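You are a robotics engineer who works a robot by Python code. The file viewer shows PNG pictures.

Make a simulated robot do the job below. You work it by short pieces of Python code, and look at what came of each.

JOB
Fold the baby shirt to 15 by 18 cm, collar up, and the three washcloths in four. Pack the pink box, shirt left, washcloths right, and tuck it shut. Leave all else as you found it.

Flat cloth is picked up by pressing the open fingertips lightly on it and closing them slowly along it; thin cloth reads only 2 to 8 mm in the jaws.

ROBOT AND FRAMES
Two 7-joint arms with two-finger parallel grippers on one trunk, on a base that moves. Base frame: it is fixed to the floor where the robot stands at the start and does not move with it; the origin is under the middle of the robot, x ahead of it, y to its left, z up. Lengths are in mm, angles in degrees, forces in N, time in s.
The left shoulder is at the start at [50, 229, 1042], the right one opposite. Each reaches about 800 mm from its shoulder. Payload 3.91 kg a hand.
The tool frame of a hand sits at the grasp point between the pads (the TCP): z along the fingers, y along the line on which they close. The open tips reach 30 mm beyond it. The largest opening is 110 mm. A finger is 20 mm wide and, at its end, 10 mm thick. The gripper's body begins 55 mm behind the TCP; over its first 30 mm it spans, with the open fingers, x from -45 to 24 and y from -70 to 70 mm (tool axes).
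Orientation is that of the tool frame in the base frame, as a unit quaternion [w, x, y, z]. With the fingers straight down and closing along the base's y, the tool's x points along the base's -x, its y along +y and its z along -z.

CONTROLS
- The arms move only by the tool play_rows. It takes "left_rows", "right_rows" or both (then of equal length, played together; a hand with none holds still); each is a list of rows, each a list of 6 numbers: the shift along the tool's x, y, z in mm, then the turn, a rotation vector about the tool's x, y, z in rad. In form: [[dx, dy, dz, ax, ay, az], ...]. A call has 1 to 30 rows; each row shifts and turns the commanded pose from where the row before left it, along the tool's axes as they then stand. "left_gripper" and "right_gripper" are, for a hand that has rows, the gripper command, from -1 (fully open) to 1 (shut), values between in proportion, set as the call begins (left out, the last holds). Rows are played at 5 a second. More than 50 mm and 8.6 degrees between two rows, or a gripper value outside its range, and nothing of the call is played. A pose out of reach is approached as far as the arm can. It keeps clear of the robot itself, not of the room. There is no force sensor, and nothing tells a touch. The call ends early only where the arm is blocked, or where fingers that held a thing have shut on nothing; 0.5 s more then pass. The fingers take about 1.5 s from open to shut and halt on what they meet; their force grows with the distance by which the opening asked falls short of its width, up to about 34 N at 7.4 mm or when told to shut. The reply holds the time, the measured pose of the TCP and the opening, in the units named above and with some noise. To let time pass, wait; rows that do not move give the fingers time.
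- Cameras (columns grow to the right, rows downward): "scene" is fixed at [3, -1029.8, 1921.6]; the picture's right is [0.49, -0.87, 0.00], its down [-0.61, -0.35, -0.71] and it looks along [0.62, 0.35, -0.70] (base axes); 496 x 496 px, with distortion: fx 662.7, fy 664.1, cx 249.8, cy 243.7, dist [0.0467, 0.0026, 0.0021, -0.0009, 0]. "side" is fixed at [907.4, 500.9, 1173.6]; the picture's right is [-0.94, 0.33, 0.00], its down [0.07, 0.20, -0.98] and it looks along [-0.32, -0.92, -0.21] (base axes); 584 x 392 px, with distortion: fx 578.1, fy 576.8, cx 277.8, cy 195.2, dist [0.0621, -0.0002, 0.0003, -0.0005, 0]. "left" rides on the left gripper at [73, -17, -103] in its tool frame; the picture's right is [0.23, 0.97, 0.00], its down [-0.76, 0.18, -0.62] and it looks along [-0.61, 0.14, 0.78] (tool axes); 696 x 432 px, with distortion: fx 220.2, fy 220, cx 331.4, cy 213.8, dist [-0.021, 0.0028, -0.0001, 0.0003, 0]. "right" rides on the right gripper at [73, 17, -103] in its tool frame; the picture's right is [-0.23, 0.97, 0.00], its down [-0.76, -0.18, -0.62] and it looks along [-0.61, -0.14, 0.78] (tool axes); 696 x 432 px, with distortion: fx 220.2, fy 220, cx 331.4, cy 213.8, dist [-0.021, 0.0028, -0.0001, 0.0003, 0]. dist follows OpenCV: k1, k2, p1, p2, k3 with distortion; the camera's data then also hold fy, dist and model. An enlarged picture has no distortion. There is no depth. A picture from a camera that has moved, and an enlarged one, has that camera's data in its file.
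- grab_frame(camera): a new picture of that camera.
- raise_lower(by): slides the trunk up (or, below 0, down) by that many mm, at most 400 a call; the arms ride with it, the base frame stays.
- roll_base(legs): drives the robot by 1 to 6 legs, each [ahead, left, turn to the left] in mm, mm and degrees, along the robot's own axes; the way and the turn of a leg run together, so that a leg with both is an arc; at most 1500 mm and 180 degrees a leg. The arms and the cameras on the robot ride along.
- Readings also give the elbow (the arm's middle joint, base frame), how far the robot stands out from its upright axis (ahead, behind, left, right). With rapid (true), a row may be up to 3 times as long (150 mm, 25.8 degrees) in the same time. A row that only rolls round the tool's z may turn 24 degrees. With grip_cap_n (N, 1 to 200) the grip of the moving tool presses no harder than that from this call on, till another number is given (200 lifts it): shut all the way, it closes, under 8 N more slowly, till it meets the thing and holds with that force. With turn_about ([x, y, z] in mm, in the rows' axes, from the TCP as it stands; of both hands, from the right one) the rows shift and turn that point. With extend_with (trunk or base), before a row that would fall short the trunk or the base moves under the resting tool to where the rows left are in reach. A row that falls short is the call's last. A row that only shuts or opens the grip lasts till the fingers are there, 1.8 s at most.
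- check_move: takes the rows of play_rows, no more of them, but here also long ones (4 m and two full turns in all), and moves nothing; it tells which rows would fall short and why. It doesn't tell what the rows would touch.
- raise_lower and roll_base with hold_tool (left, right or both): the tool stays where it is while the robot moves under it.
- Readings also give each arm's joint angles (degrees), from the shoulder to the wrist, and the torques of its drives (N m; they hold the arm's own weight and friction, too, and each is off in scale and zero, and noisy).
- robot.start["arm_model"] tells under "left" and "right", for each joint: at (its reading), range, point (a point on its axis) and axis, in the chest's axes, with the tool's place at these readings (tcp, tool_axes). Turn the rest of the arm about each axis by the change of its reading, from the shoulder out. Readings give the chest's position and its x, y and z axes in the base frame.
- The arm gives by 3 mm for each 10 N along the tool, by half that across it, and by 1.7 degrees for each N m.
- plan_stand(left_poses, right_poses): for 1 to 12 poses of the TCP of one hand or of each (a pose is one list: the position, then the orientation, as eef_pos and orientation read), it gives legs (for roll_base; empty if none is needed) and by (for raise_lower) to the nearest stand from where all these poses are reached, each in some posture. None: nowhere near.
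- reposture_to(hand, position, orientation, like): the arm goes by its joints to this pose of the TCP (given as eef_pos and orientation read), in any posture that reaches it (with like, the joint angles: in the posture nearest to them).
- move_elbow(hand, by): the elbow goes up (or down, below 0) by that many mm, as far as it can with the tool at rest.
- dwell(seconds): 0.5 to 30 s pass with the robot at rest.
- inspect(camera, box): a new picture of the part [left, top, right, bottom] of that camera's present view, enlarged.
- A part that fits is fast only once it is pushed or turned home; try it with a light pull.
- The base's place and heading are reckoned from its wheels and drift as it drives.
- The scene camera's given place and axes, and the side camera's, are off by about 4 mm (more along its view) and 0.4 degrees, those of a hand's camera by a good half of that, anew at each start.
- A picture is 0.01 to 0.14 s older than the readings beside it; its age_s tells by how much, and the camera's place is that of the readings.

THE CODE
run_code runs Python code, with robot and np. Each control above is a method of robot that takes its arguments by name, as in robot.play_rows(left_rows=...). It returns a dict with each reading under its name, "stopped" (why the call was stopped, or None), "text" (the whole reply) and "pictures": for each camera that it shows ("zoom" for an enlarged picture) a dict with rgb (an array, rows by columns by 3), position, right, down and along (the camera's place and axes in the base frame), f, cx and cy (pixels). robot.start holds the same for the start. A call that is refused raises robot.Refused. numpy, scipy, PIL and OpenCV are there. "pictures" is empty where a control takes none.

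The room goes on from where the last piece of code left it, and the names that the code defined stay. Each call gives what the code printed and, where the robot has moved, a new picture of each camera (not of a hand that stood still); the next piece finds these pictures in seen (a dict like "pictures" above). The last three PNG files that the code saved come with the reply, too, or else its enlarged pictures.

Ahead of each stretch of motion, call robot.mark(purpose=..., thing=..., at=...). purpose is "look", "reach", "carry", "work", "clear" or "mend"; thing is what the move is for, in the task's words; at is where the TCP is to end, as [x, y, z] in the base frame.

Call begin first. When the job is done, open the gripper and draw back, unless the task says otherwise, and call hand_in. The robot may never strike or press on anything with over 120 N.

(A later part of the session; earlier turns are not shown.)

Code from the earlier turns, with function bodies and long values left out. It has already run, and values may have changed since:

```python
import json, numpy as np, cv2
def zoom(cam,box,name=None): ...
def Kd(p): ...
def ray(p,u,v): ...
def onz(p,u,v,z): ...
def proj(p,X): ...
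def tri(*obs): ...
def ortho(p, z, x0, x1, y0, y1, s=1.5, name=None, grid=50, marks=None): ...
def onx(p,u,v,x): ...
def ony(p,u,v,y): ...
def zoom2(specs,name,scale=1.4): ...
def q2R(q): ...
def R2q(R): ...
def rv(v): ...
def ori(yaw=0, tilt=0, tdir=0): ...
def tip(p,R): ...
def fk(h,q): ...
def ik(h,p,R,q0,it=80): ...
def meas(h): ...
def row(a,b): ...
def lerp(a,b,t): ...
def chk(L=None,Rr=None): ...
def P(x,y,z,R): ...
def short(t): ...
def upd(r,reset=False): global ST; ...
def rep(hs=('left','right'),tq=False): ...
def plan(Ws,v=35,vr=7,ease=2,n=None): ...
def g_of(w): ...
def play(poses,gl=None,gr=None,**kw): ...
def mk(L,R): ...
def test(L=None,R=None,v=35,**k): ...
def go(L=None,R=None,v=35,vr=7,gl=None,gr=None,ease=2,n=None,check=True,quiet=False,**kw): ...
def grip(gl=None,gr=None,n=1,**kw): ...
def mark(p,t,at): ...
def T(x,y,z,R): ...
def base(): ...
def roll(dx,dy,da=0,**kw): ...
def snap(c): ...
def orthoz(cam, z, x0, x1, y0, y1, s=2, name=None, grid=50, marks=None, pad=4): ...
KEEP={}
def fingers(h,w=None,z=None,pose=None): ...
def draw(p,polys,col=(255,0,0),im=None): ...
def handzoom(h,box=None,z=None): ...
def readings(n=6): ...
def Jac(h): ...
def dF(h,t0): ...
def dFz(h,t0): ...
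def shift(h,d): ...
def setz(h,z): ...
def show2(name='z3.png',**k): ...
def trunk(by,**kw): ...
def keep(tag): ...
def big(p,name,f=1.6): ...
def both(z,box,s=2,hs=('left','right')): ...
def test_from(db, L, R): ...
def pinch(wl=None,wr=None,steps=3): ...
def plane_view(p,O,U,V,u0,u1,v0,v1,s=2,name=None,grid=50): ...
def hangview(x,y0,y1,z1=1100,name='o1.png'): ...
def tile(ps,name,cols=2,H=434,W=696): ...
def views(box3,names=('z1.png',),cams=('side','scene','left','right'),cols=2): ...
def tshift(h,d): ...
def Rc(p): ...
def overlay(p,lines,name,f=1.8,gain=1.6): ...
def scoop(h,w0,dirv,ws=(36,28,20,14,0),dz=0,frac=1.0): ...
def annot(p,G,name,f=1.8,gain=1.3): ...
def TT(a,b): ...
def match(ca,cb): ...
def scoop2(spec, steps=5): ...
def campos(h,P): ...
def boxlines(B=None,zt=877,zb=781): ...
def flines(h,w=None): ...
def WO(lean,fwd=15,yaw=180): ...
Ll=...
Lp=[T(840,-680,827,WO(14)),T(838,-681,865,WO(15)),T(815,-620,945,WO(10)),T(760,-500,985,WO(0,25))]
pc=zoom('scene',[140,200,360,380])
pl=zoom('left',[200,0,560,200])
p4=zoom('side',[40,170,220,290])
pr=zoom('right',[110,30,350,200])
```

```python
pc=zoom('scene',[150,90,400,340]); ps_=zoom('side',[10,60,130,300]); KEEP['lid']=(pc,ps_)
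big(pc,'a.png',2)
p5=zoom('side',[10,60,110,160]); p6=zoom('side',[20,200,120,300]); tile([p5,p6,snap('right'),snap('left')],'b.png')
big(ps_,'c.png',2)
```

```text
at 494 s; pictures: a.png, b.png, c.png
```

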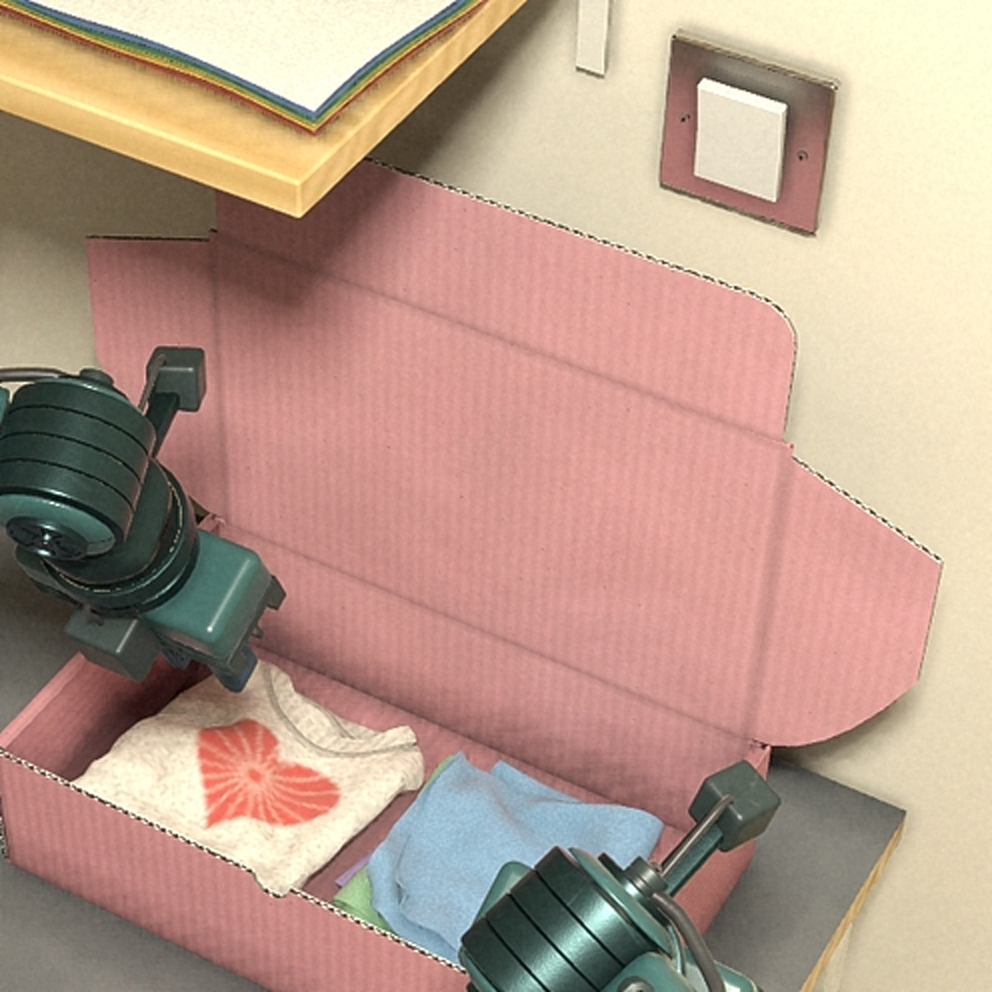

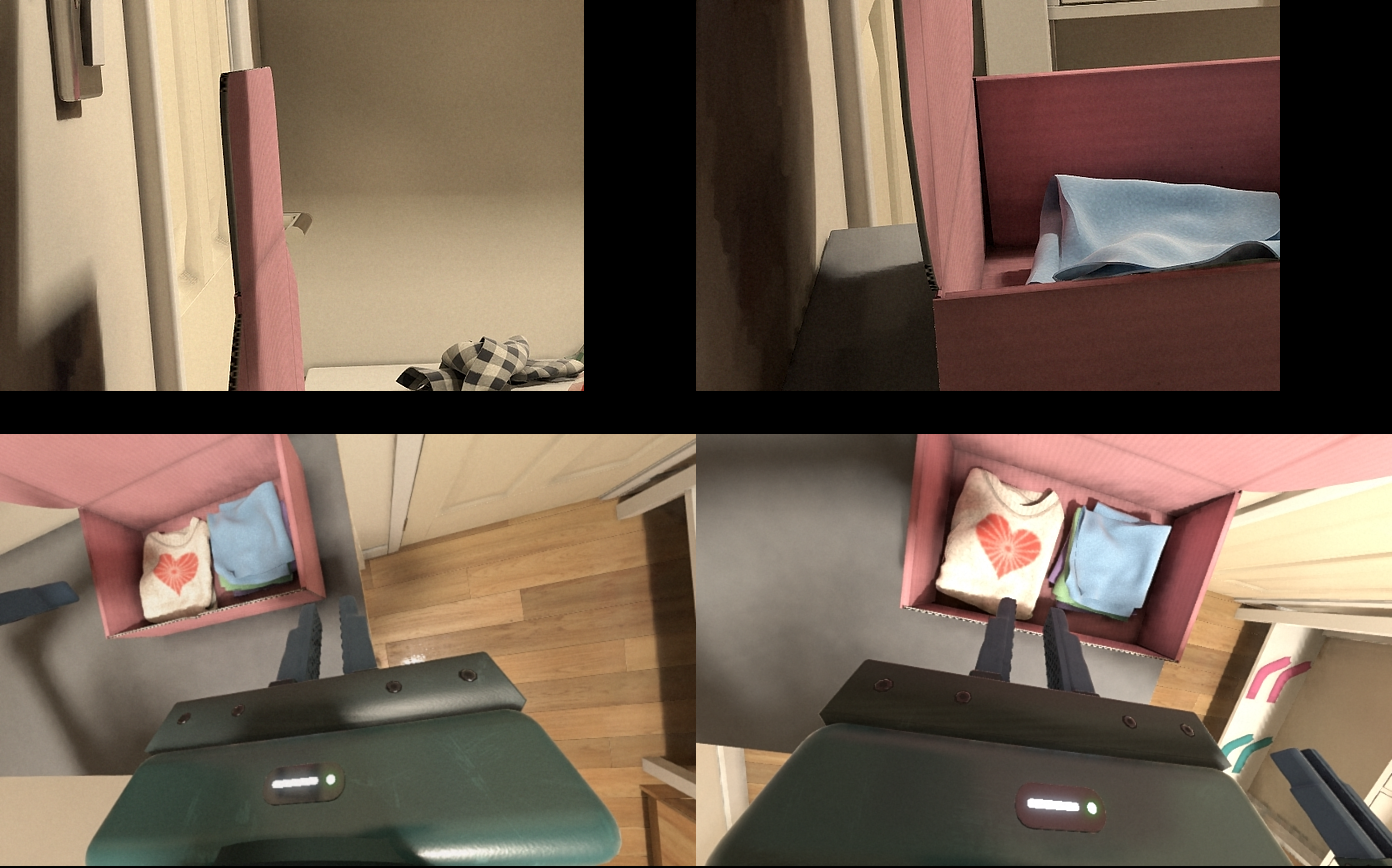

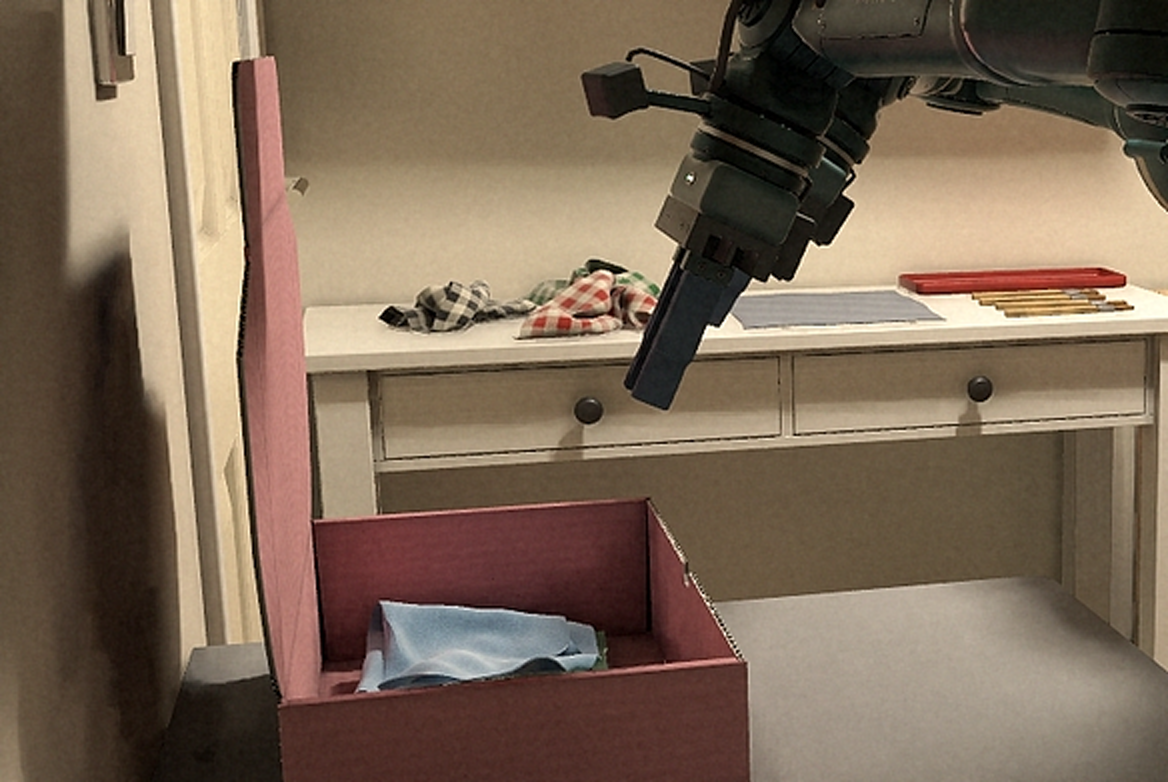

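```python
pb=KEEP['box2']
def t2(a,b,pa=pb,pbb=None,fa=2,fb=1):
    X,e=tri((pa,a[0]/fa,a[1]/fa),(pbb,b[0]/fb,b[1]/fb)); return np.round(X,1),np.round(e,1)
print('lid TL',t2((246,105),(237,295),pbb=p5))
print('flapL top outer',t2((128,112),(240,360),pbb=ps_,fb=2))
print('flapR top outer',t2((936,418),(298,240),pbb=ps_,fb=2))
print('BL',t2((246,376),(938-696,296),pbb=p6))
print('BR',t2((771,594),(976-696,77),pbb=p6))
print('FL',t2((35,596),(746,662),pbb=ps_,fb=2))
print('FR',t2((595,853),(648,498),pbb=ps_,fb=2))
BLp=np.array([941,-376,0.]);BRp=np.array([932,-733,0.]);U=(BLp-BRp)/np.linalg.norm(BLp-BRp)
plane_view(pb,(BLp+BRp)/2,U,[0,0,1],280,-280,1180,860,2.2,'a.png',grid=20)
for z in (877,1075,1150): print(z, proj(p5,np.array([[941,-380,z],[932,-730,z]],float)))
# wall
print('switch corner',t2((818,107),(104,97),pbb=p5))
print('table corner',onz(pb,902/2,655/2,781))
```

```text
lid TL (array([ 942.6, -385.6, 1084.9]), array([1.2, 1.2]))
flapL top outer (array([ 944.6, -301. , 1048. ]), array([1.4, 1.4]))
flapR top outer (array([ 929.6, -805.6, 1047.8]), array([1.1, 1.1]))
BL (array([ 941.3, -376. ,  877.5]), array([3.3, 3.3]))
BR (array([ 930.8, -733.1,  877.3]), array([0.7, 0.7]))
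FL (array([ 728.3, -370.2,  875.4]), array([3.7, 3.7]))
FR (array([ 721.3, -727.3,  876.1]), array([1., 1.]))
877 [[288.40794594 845.72386274]
 [316.47842831 626.92855429]]
1075 [[246.06637409 325.92480125]
 [287.15425558 246.84691644]]
1150 [[228.90581608 115.25614733]
 [275.4930653   95.70184111]]
switch corner (array([1008.1, -695. , 1151.5]), array([1.1, 1.1]))
table corner [1008.48473112 -794.97993254  781.        ]
at 494 s; pictures: a.png
```

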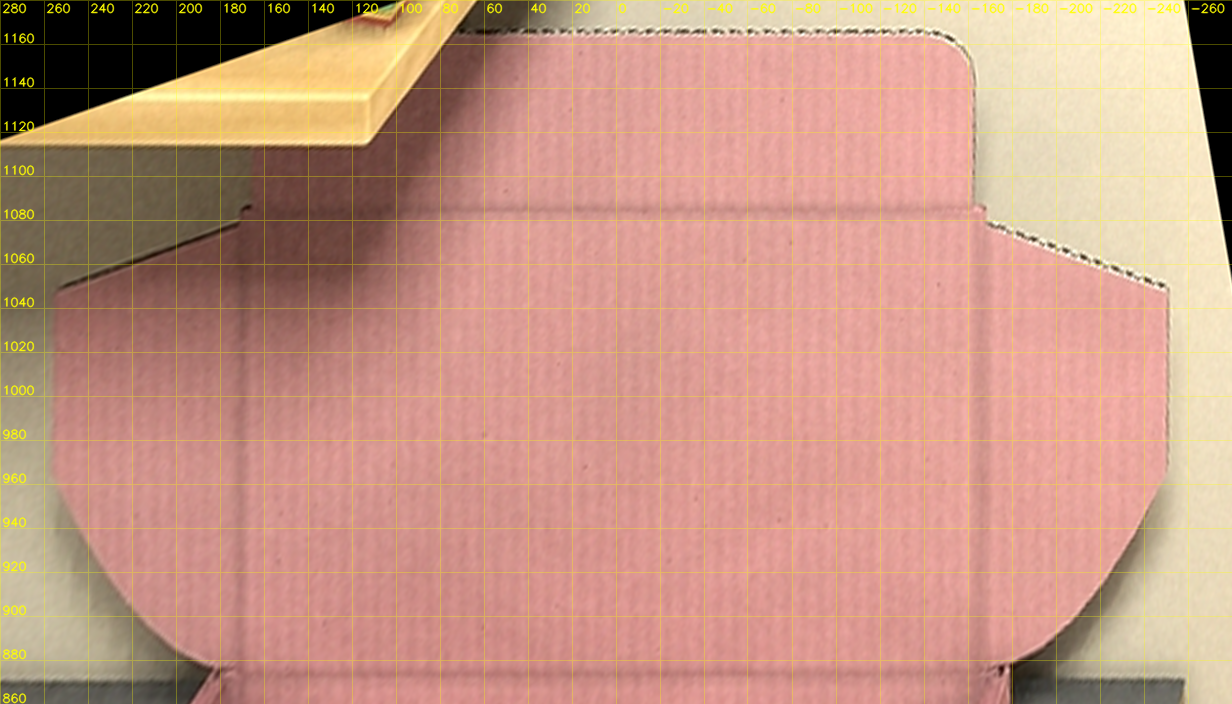

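```python
rad=np.radians
BX=dict(H0=np.array([936.5,-552.5,876.]),psi=-1.5)
OFF={'left':np.array([4.,4,0]),'right':np.array([6.,-4,0])}
def bax():
    c,s=np.cos(rad(BX['psi'])),np.sin(rad(BX['psi'])); return np.array([c,s,0]),np.array([-s,c,0]),np.array([0,0,1.])
def lid(al):
    ex,ey,ez=bax(); return -np.cos(rad(al))*ex+np.sin(rad(al))*ez, np.sin(rad(al))*ex+np.cos(rad(al))*ez
def frame(z,xhint,y):
    z=z/np.linalg.norm(z); y=y-z*(y@z); y/=np.linalg.norm(y); x=np.cross(y,z)
    if x@xhint<0: x,y=-x,-y
    return np.column_stack([x,y,z])
def tuckpose(al,beta,bh,w,r=35,u=-108,back=0,h='right',clear=0):
    # inner finger's tip edge on the flap's inner face, r from the crease; hand lined up with a flap folded by bh
    ex,ey,ez=bax(); a,n=lid(al); K=BX['H0']+OFF[h]+209*a+u*ey
    t=lambda b:np.cos(rad(b))*a-np.sin(rad(b))*n; g=lambda b:np.cos(rad(b))*n+np.sin(rad(b))*a
    P=K+r*t(beta)-(1.5+clear)*g(beta)+g(bh)*w/2+back*t(bh)
    return T(*P,frame(-t(bh),-ey,g(bh)))
def sidepose(h,al,phi,ph,w,gam=68,at=122,d=42,back=0,clear=0):
    s=1 if h=='left' else -1
    ex,ey,ez=bax(); a,n=lid(al); K=BX['H0']+OFF[h]+s*168*ey+at*a
    f=lambda p:s*np.cos(rad(p))*ey-np.sin(rad(p))*n; g=lambda p:np.cos(rad(p))*n+s*np.sin(rad(p))*ey
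    zt=-(np.cos(rad(gam))*a+np.sin(rad(gam))*f(ph))
    P=K+d*f(phi)-(1.5+clear)*g(phi)+g(ph)*w/2-back*zt
    return T(*P,frame(zt,-a,g(ph)))
tip=lambda P:P[0]+P[1][:,2]*30
Rt=[T(760,-720,1110,ori(135,48,0)),tuckpose(90,0,55,50,back=45)]
Rf=[tuckpose(90,0,55,50)]+[tuckpose(90,b,max(55,b+6),8) for b in(50,70,90,105,118)]
for P in Rt+Rf: print(np.round(tip(P)),np.round(P[1][:,2],2),np.round(P[1][:,0],2))
print(test(None,Rt+Rf,v=60)[:400])
Ls=[sidepose('left',90,0,50,48,back=90),sidepose('left',90,0,50,48)]+[sidepose('left',90,p,max(50,p+8),8) for p in(45,70,95)]+[sidepose('left',al,97,105,8,gam=g_,at=at_,d=d_) for al,g_,at_,d_ in((70,60,122,42),(50,46,122,42),(36,38,122,42))]
for P in Ls: print(np.round(tip(P)),np.round(P[1][:,2],2),np.round(P[1][:,0],2))
print(test([T(770,-380,1020,ori(-100,40,-10))]+Ls,None,v=80,vr=8)[:400])
```

```text
Traceback (most recent call last):
  File "code168", line 26, in <module>
    Rt=[T(760,-720,1110,ori(135,48,0)),tuckpose(90,0,55,50,back=45)]
        ~^^^^^^^^^^^^^^^^^^^^^^^^^^^^^
  File "code10", line 77, in T
    def T(x,y,z,R): return tip([x,y,z],R)
                           ~~~^^^^^^^^^^^
TypeError: <lambda>() takes 1 positional argument but 2 were given
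at 494 s; pictures: none, as the robot has not moved
```

```python
def tip(p,R): return (np.array(p,float)-30*R[:,2], R)
tp=lambda P:P[0]+30*P[1][:,2]
print(BX,OFF)
a=snap('scene'); b=snap('side')
big(a,'a.png',2); big(b,'b.png',2)
```

```text
{'H0': array([ 936.5, -552.5,  876. ]), 'psi': -1.5} {'left': array([4., 4., 0.]), 'right': array([ 6., -4.,  0.])}
at 494 s; pictures: a.png, b.png
```

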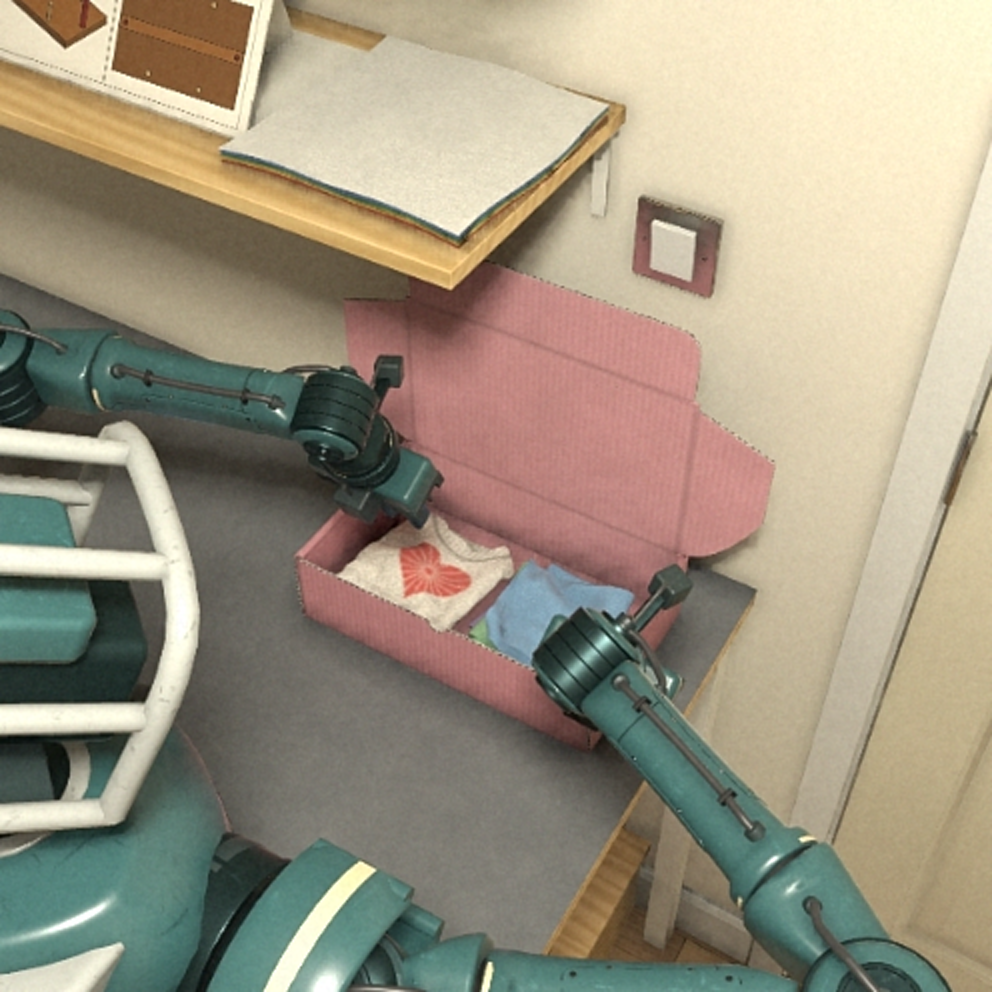

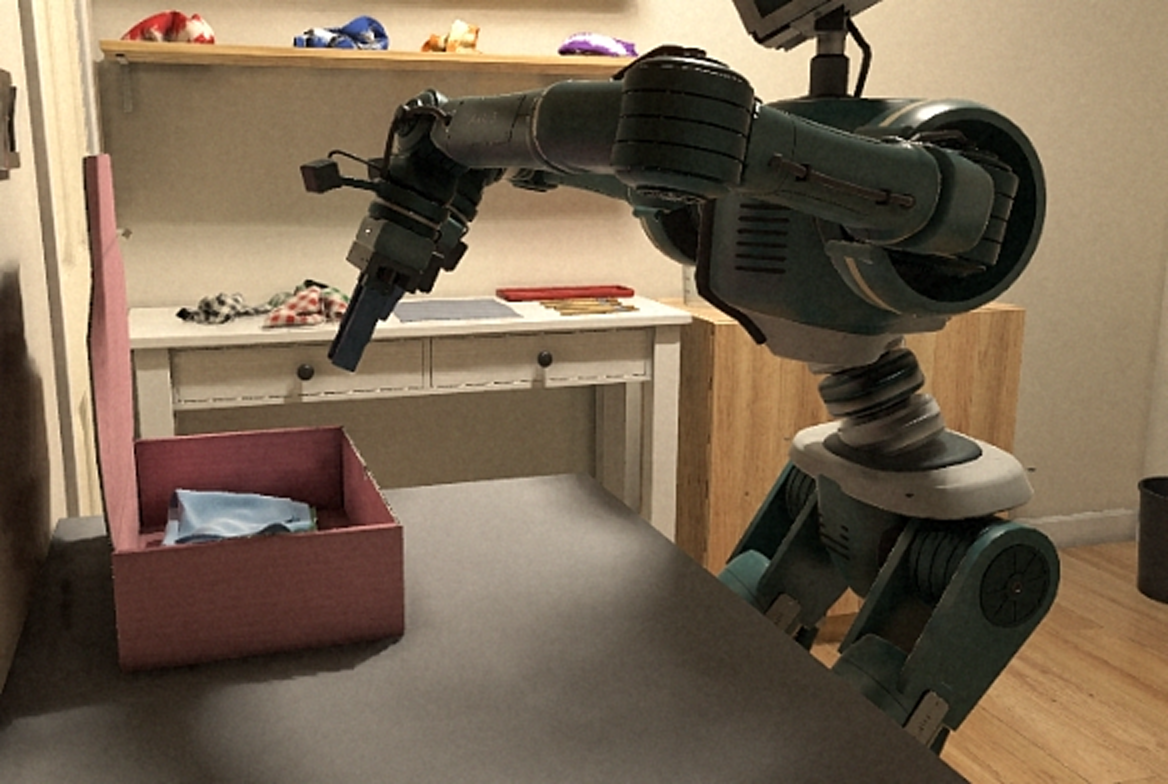

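```python
np.set_printoptions(precision=2,suppress=True)
pr=[T(760,-720,1110,ori(135,48,0)), tuckpose(90,0,55,50,back=45), tuckpose(90,0,55,50)]+[tuckpose(90,b,max(55,b+6),8) for b in (50,70,90,105,118)]
print('now',meas('right')[1].T)
for P in pr: print(tp(P).round(0),'x',P[1][:,0],'y',P[1][:,1],'z',P[1][:,2])
print(test(R=pr))
pl=[T(770,-380,1020,ori(-100,40,-10)), sidepose('left',90,0,50,48,back=90), sidepose('left',90,0,50,48)]+[sidepose('left',90,p,max(50,p+8),8) for p in (45,70,97)]+[sidepose('left',al,97,105,8,gam=g) for al,g in ((70,60),(50,46),(36,38))]
for P in pl: print(tp(P).round(0),'x',P[1][:,0],'y',P[1][:,1],'z',P[1][:,2])
print(test(L=pl))
rep()
```

```text
now [[ 0.82 -0.05  0.57]
 [-0.   -1.   -0.09]
 [ 0.57  0.07 -0.82]]
[ 760. -720. 1110.] x [ 0.47 -0.71  0.53] y [-0.47 -0.71 -0.53] z [ 0.74  0.   -0.67]
[ 916. -664. 1166.] x [-0.03 -1.    0.  ] y [-0.57  0.02 -0.82] z [ 0.82 -0.02 -0.57]
[ 953. -665. 1140.] x [-0.03 -1.    0.  ] y [-0.57  0.02 -0.82] z [ 0.82 -0.02 -0.57]
[ 914. -664. 1110.] x [-0.03 -1.    0.  ] y [-0.56  0.01 -0.83] z [ 0.83 -0.02 -0.56]
[ 907. -664. 1099.] x [-0.03 -1.   -0.  ] y [-0.24  0.01 -0.97] z [ 0.97 -0.03 -0.24]
[ 904. -664. 1087.] x [-0.03 -1.    0.  ] y [ 0.1  -0.   -0.99] z [ 0.99 -0.03  0.1 ]
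[ 905. -664. 1078.] x [-0.03 -1.   -0.  ] y [ 0.36 -0.01 -0.93] z [ 0.93 -0.02  0.36]
[ 907. -664. 1071.] x [-0.03 -1.   -0.  ] y [ 0.56 -0.01 -0.83] z [ 0.83 -0.02  0.56]
every row is in reach
[ 770. -380. 1020.] x [ 0.17  0.98 -0.  ] y [ 0.75 -0.13  0.64] z [ 0.63 -0.11 -0.77]
[ 898. -265. 1032.] x [-0.28  0.25 -0.93] y [0.66 0.75 0.  ] z [ 0.69 -0.61 -0.37]
[ 960. -321.  998.] x [-0.28  0.25 -0.93] y [0.66 0.75 0.  ] z [ 0.69 -0.61 -0.37]
[ 917. -348.  998.] x [-0.29  0.23 -0.93] y [0.62 0.78 0.  ] z [ 0.73 -0.58 -0.37]
[ 906. -363.  998.] x [-0.36  0.09 -0.93] y [0.23 0.97 0.  ] z [ 0.9  -0.22 -0.37]
[ 902. -382.  998.] x [-0.36 -0.09 -0.93] y [-0.23  0.97 -0.  ] z [ 0.9   0.22 -0.37]
[ 863. -381.  976.] x [-0.16 -0.13 -0.98] y [-0.22  0.97 -0.09] z [ 0.96  0.2  -0.18]
[ 834. -380.  942.] x [-0.06 -0.18 -0.98] y [-0.17  0.97 -0.17] z [ 0.98  0.16 -0.09]
[ 821. -380.  913.] x [ 0.05 -0.21 -0.98] y [-0.13  0.97 -0.21] z [0.99 0.13 0.02]
every row is in reach
left t 494.5 tcp [ 746.4 -499.8 1011.5] tip [ 759.2 -499.9  984.4] err [-0.9  0.2 -0.7] 0.4 w 21.4 elb [ 564. -216. 1185.] q [ 103   22  -94   97   78  -82 -104] 
right t 494.5 tcp [ 662.4 -781.5 1010. ] tip [ 679.5 -779.3  985.5] err [-0.4  0.6  0.5] 0.2 w 15.5 elb [  403. -1055.  1159.] q [ 109   69 -101  133   69  -72 -110]
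at 494 s; pictures: scene, side
```

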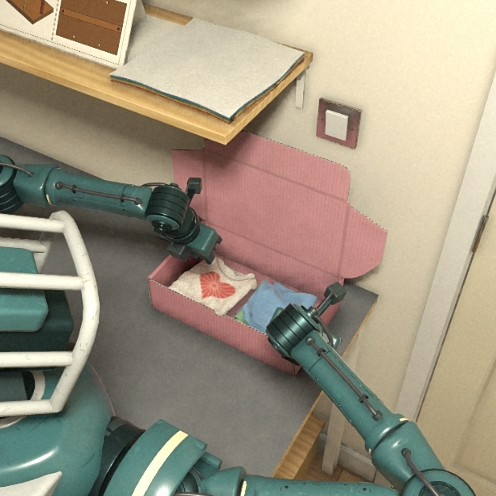

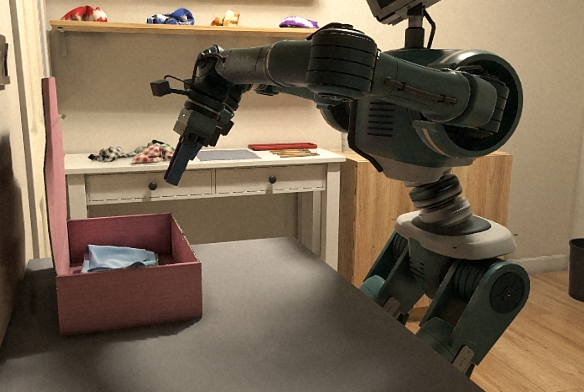

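```python
P1=tuckpose(90,0,55,50,back=45)
mark('reach','tuck flap of the pink box',tuckpose(90,0,55,50)[0])
r=go(R=[T(770,-715,1115,ori(130,50,0)),P1],v=35,vr=7,gr=50)
z1=zoom('side',[10,40,250,280]); 
tile([z1],'a.png') if False else None
big(z1,'a.png',1)
z2=zoom('scene',[170,70,410,310]); big(z2,'b.png',1)
```

```text
right t 498.1 tcp [ 890.4 -662.8 1183.6] tip [ 914.9 -663.5 1166.4] err [-0.7  0.4  0.1] 0.2 w 50.5 elb [ 554. -885. 1213.] q [108  25 -86  78  59 -73 -32]
at 498 s; pictures: scene, right, side, a.png, b.png
```

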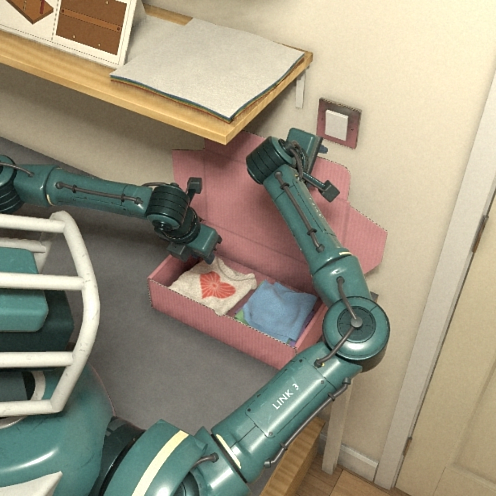

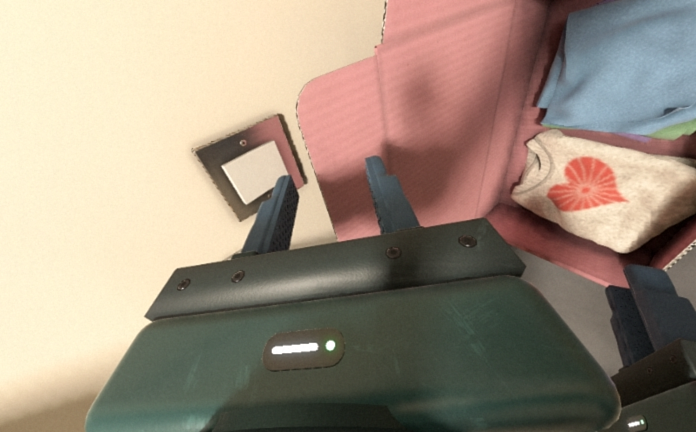

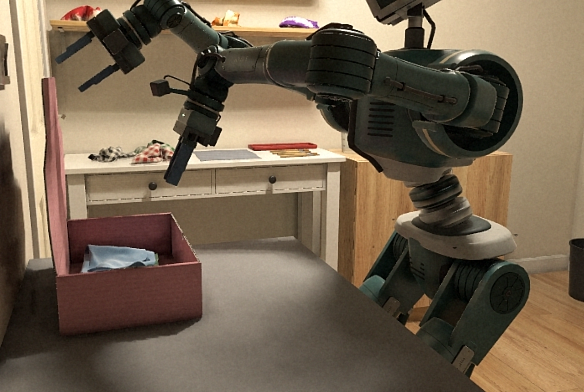

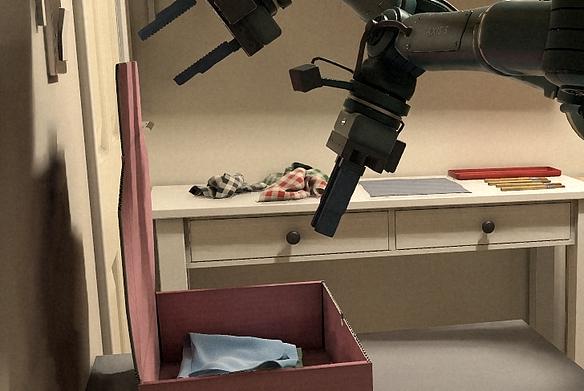

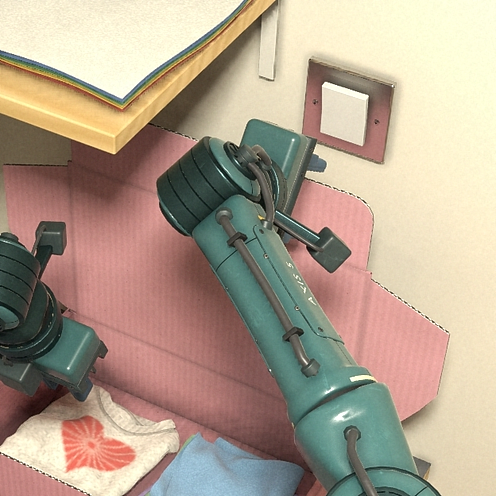

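```python
def lidlines(al=90,beta=0,pL=0,pR=0,h=None,box=True):
    ex,ey,ez=bax(); a,n=lid(al); H=BX['H0']+(OFF[h] if h else 0)
    t=np.cos(rad(beta))*a-np.sin(rad(beta))*n
    L=[[H+168*ey,H+168*ey+209*a,H-168*ey+209*a,H-168*ey,H+168*ey]]
    K=H+209*a
    L.append([K+163*ey,K+163*ey+60*t,K+145*ey+80*t,K-145*ey+80*t,K-163*ey+60*t,K-163*ey])
    for s,p in((1,pL),(-1,pR)):
        f=s*np.cos(rad(p))*ey-np.sin(rad(p))*n; B=H+s*168*ey
        L.append([B+203*a,B+172*a+85*f,B+88*a+85*f,B+45*a+72*f,B+15*a+40*f,B+3*a])
    if box:
        c=[H+179*ey,H+179*ey-211*ex,H-179*ey-211*ex,H-179*ey]
        L.append(c+[c[0]])
    return [np.array(l) for l in L]
pr_=snap('right')
overlay(pr_,lidlines(h='right')+flines('right'),'a.png',2)
zs=zoom('side',[20,20,200,140]); overlay(zs,lidlines()+flines('right'),'b.png',2)
```

```text
at 498 s; pictures: a.png, b.png
```

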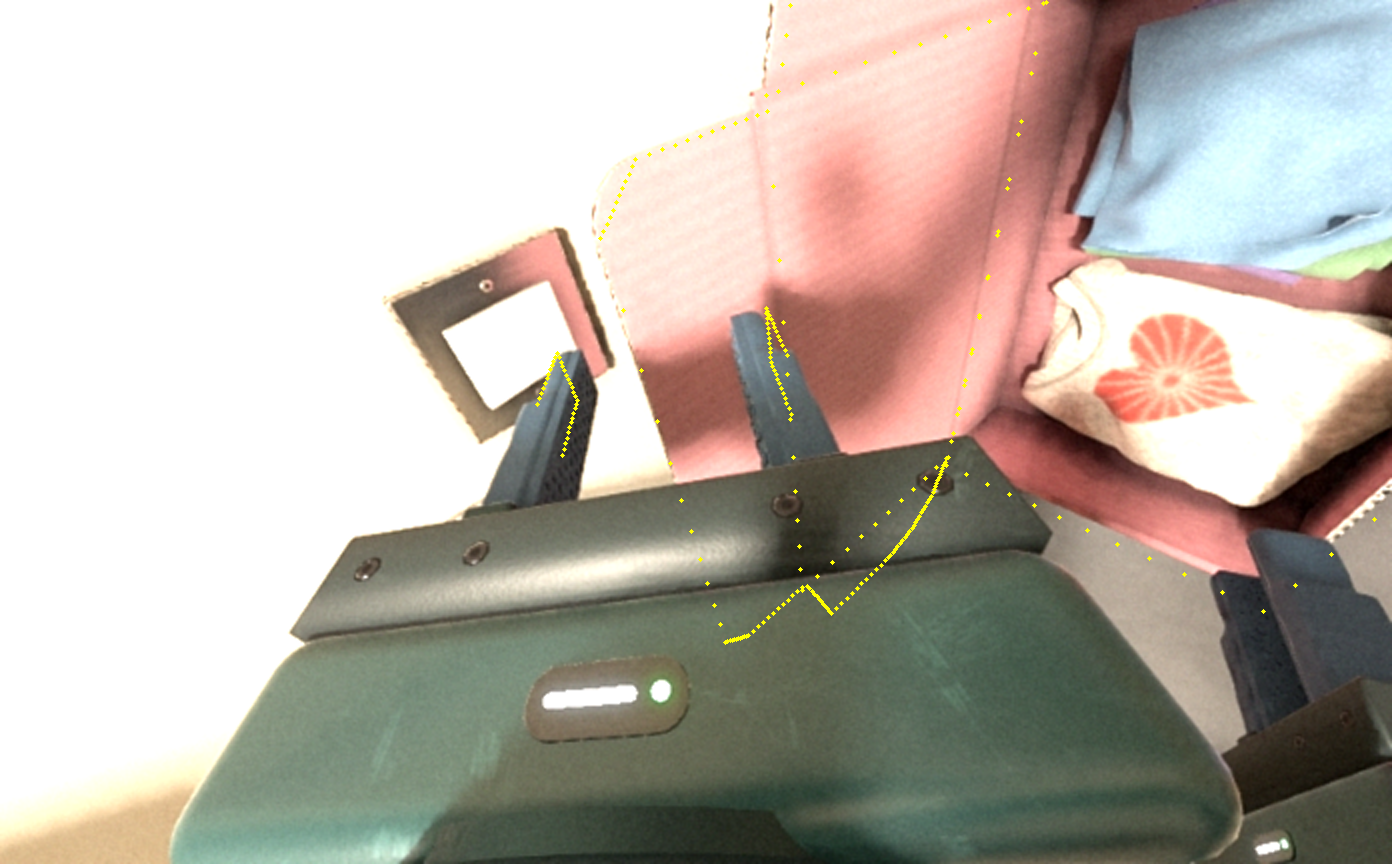

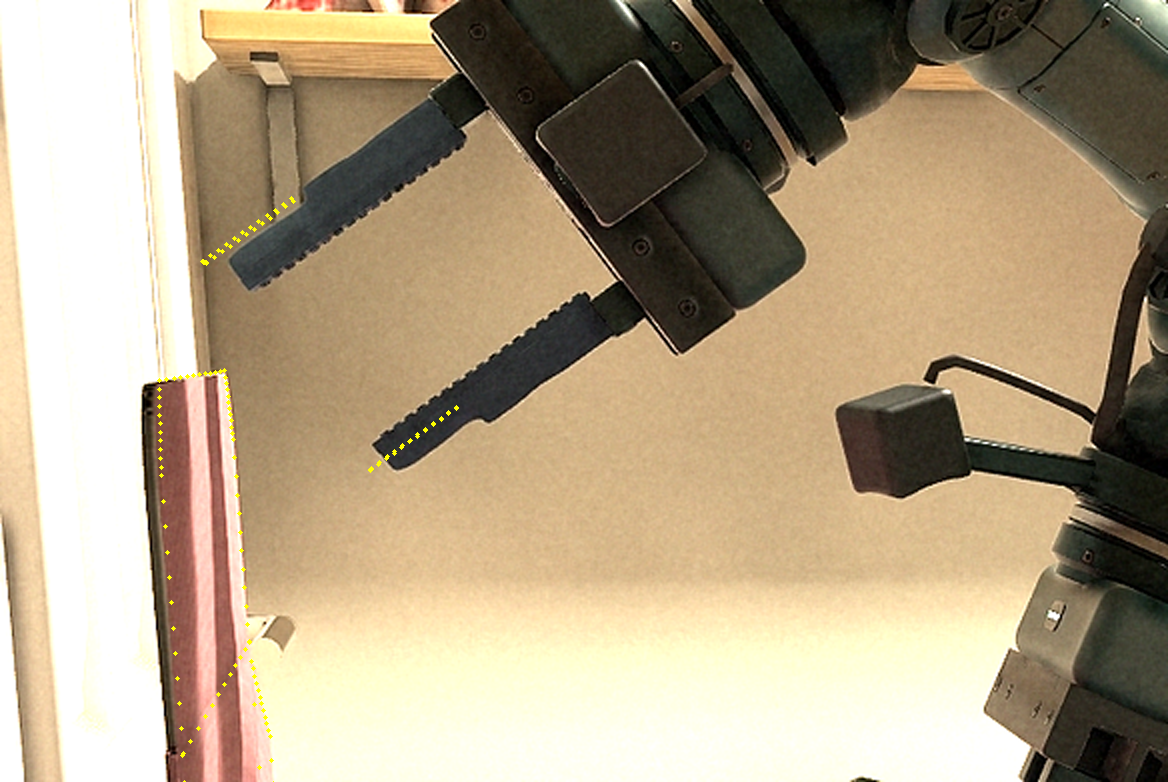

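```python
OFF['right']=np.array([9.,-4,3])
go(R=[tuckpose(90,10,55,38)],v=15,quiet=True)
mark('work','tuck flap of the pink box',tuckpose(90,118,124,8)[0])
rows=[tuckpose(90,22,55,25),tuckpose(90,36,55,14),tuckpose(90,48,57,8),tuckpose(90,56,63,8),tuckpose(90,63,69,8),tuckpose(90,68,74,8)]
r=play({'right':rows},gr=8,grip_cap_n=200); rep(['right'],True)
zs=zoom('side',[0,20,270,200]); overlay(zs,lidlines(90,68),'b.png',2,1.3)
```

```text
STOPPED: stopped in row 5 (right hand): the held thing left the tool; the commanded pose is now the measured one
t: 501.3
left_eef_pos: [746.0, -499.9, 1012.0]
left_orientation: [0.002, 0.976, -0.001, 0.218]
left_grip_width: 21.4
left_joint angles: [102.9, 22.0, -94.4, 96.9, 77.6, -82.1, -104.3]
left_joint torques: [14.21, -0.29, 6.3, -1.29, -0.47, 0.14, 0.03]
left_elbow: [564.0, -216.0, 1184.9]
right_eef_pos: [885.3, -662.6, 1128.6]
right_orientation: [0.373, -0.591, 0.603, -0.385]
right_grip_width: 7.9
right_joint angles: [102.5, 30.0, -91.3, 90.3, 40.7, -67.6, -17.6]
right_joint torques: [13.57, -0.69, 5.46, -1.0, -0.31, 0.29, -0.06]
right_elbow: [551.8, -909.2, 1179.8]
right joints allow a turn about
Traceback (most recent call last):
  File "code173", line 6, in <module>
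    r=play({'right':rows},gr=8,grip_cap_n=200); rep(['right'],True)
  File "code10", line 57, in play
    raise RuntimeError('stopped')
RuntimeError: stopped
at 501 s; pictures: scene, right, side
```

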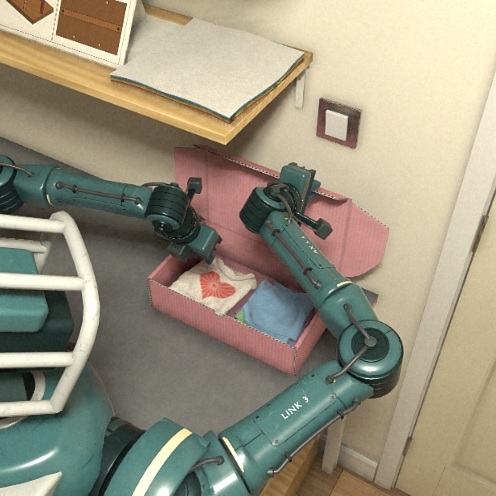

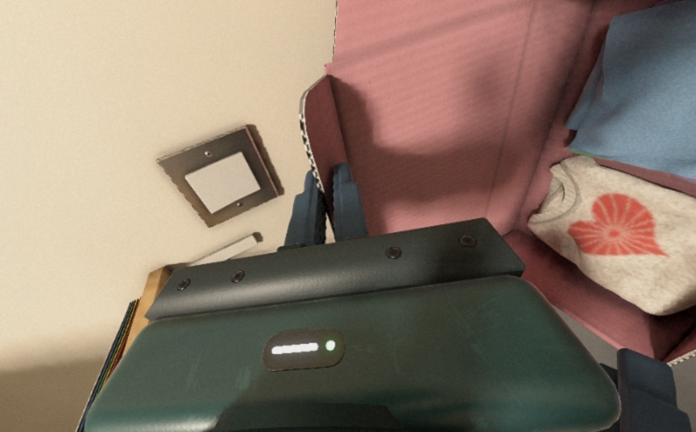

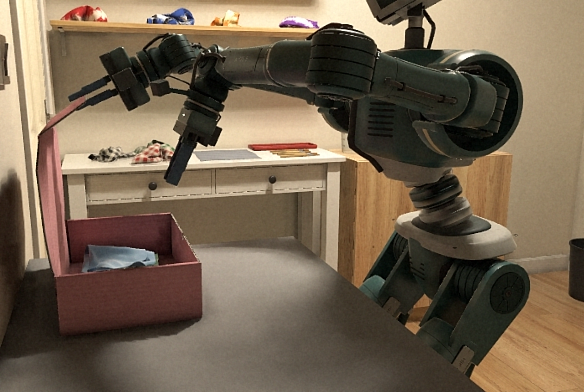

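```python
rep(['right'])
zs=zoom('side',[0,40,180,160]); overlay(zs,lidlines(94,55)+flines('right'),'b.png',2,1.3)
pr_=snap('right'); overlay(pr_,lidlines(94,55,h='right')+flines('right'),'a.png',2,1.0)
```

```text
right t 501.3 tcp [ 885.3 -662.6 1128.6] tip [ 912.4 -663.3 1115.8] err [0. 0. 0.] 0.0 w 7.9 elb [ 552. -909. 1180.] q [102  30 -91  90  41 -68 -18]
at 501 s; pictures: b.png, a.png
```

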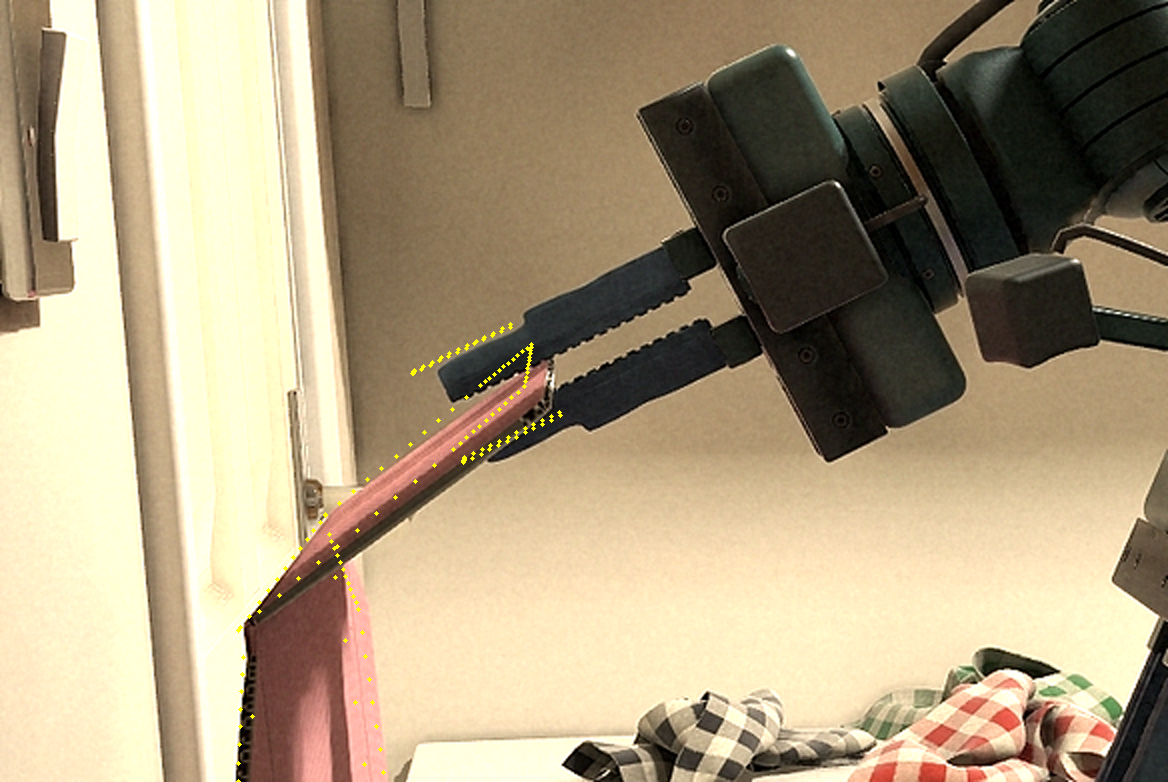

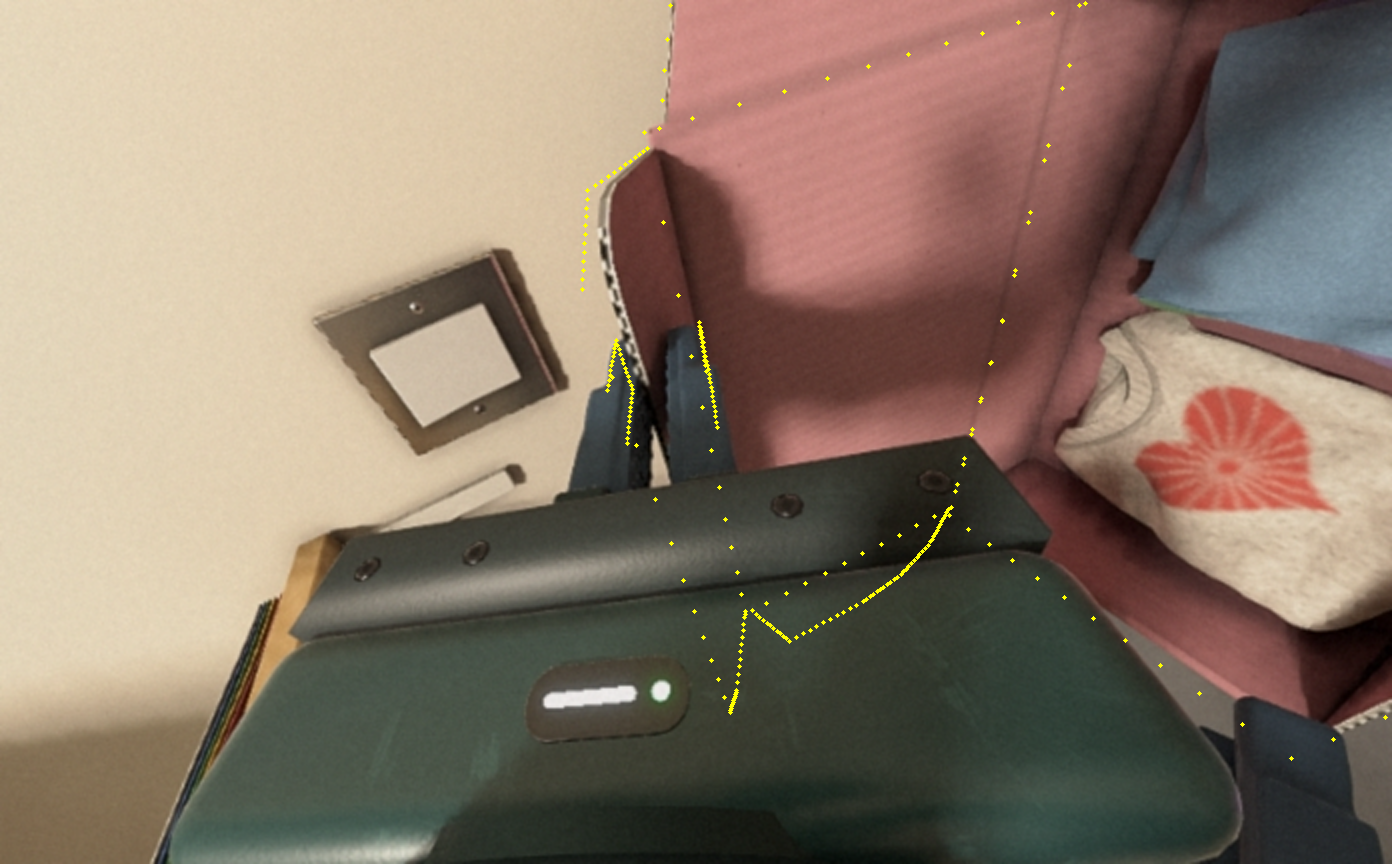

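```python
print(tp(tuckpose(93.5,58.5,68.2,7.9,r=52)).round(1), tp(meas('right')))
rows=[tuckpose(93,b,b+10,7.9,r=rr) for b,rr in ((66,50),(78,48),(90,47),(101,47),(112,47))]
print([tp(x).round(0) for x in rows])
go(R=rows,v=10,vr=6); rep(['right'],True)
zs=zoom('side',[0,60,240,220]); overlay(zs,lidlines(93,112)+flines('right'),'b.png',2,1.3)
```

```text
[ 913.7 -663.7 1119.8] [ 912.44 -663.3  1115.84]
[array([ 910., -664., 1113.]), array([ 907., -664., 1103.]), array([ 906., -664., 1093.]), array([ 906., -664., 1083.]), array([ 908., -664., 1074.])]
right t 503.9 tcp [ 882.3 -662.2 1058.3] tip [ 908.6 -662.8 1072.7] err [ 0.8  0.7 -1.6] 0.4 w 10.0 elb [ 560. -895. 1067.] q [  80   27 -104   85  -45  -76   31] 
right t 503.9 tcp [ 882.3 -662.2 1058.3] tip [ 908.6 -662.8 1072.7] err [ 0.8  0.7 -1.6] 0.4 w 10.0 elb [ 560. -895. 1067.] q [  80   27 -104   85  -45  -76   31] [15.32, 0.14, 6.3, 0.44, -0.46, -0.55, -0.05]
at 504 s; pictures: scene, right, side, b.png
```

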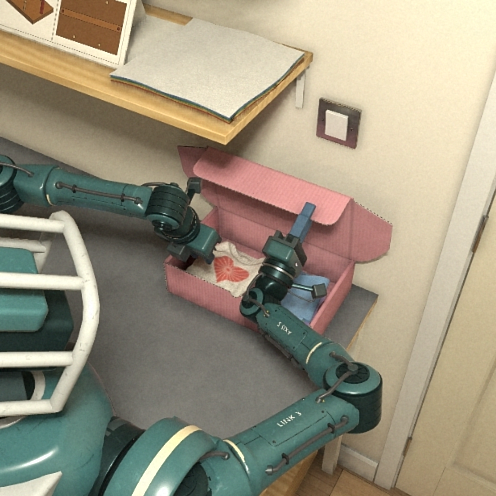

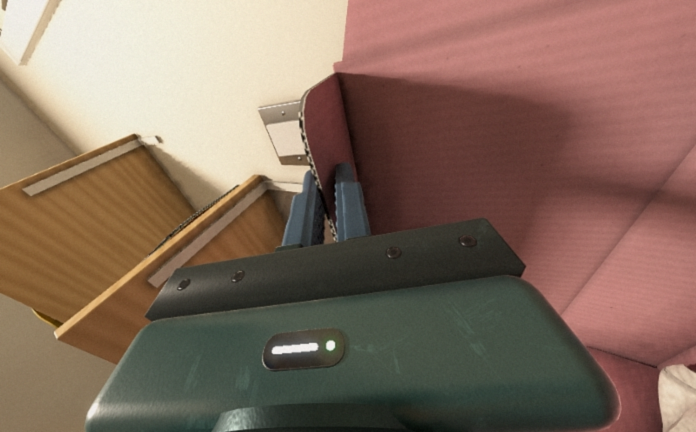

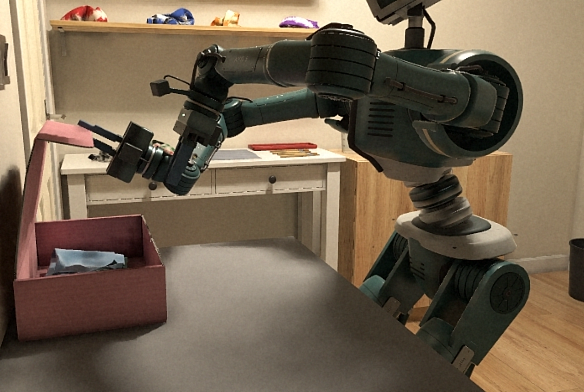

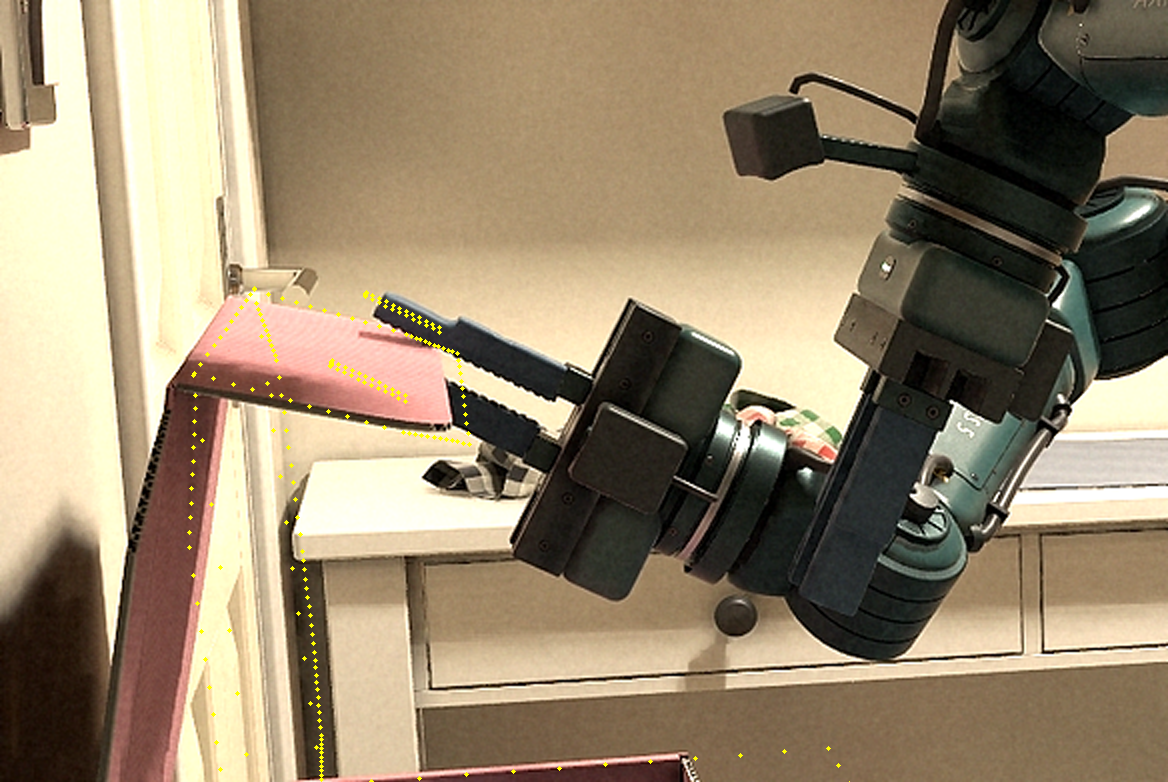

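```python
sc=zoom('scene',[140,120,410,390]); sd=zoom('side',[0,100,260,360])
big(sc,'a.png',2); big(sd,'b.png',2)
print(sc['rgb'].shape, sd['rgb'].shape)
```

```text
(496, 496, 3) (391, 584, 3)
at 504 s; pictures: a.png, b.png
```

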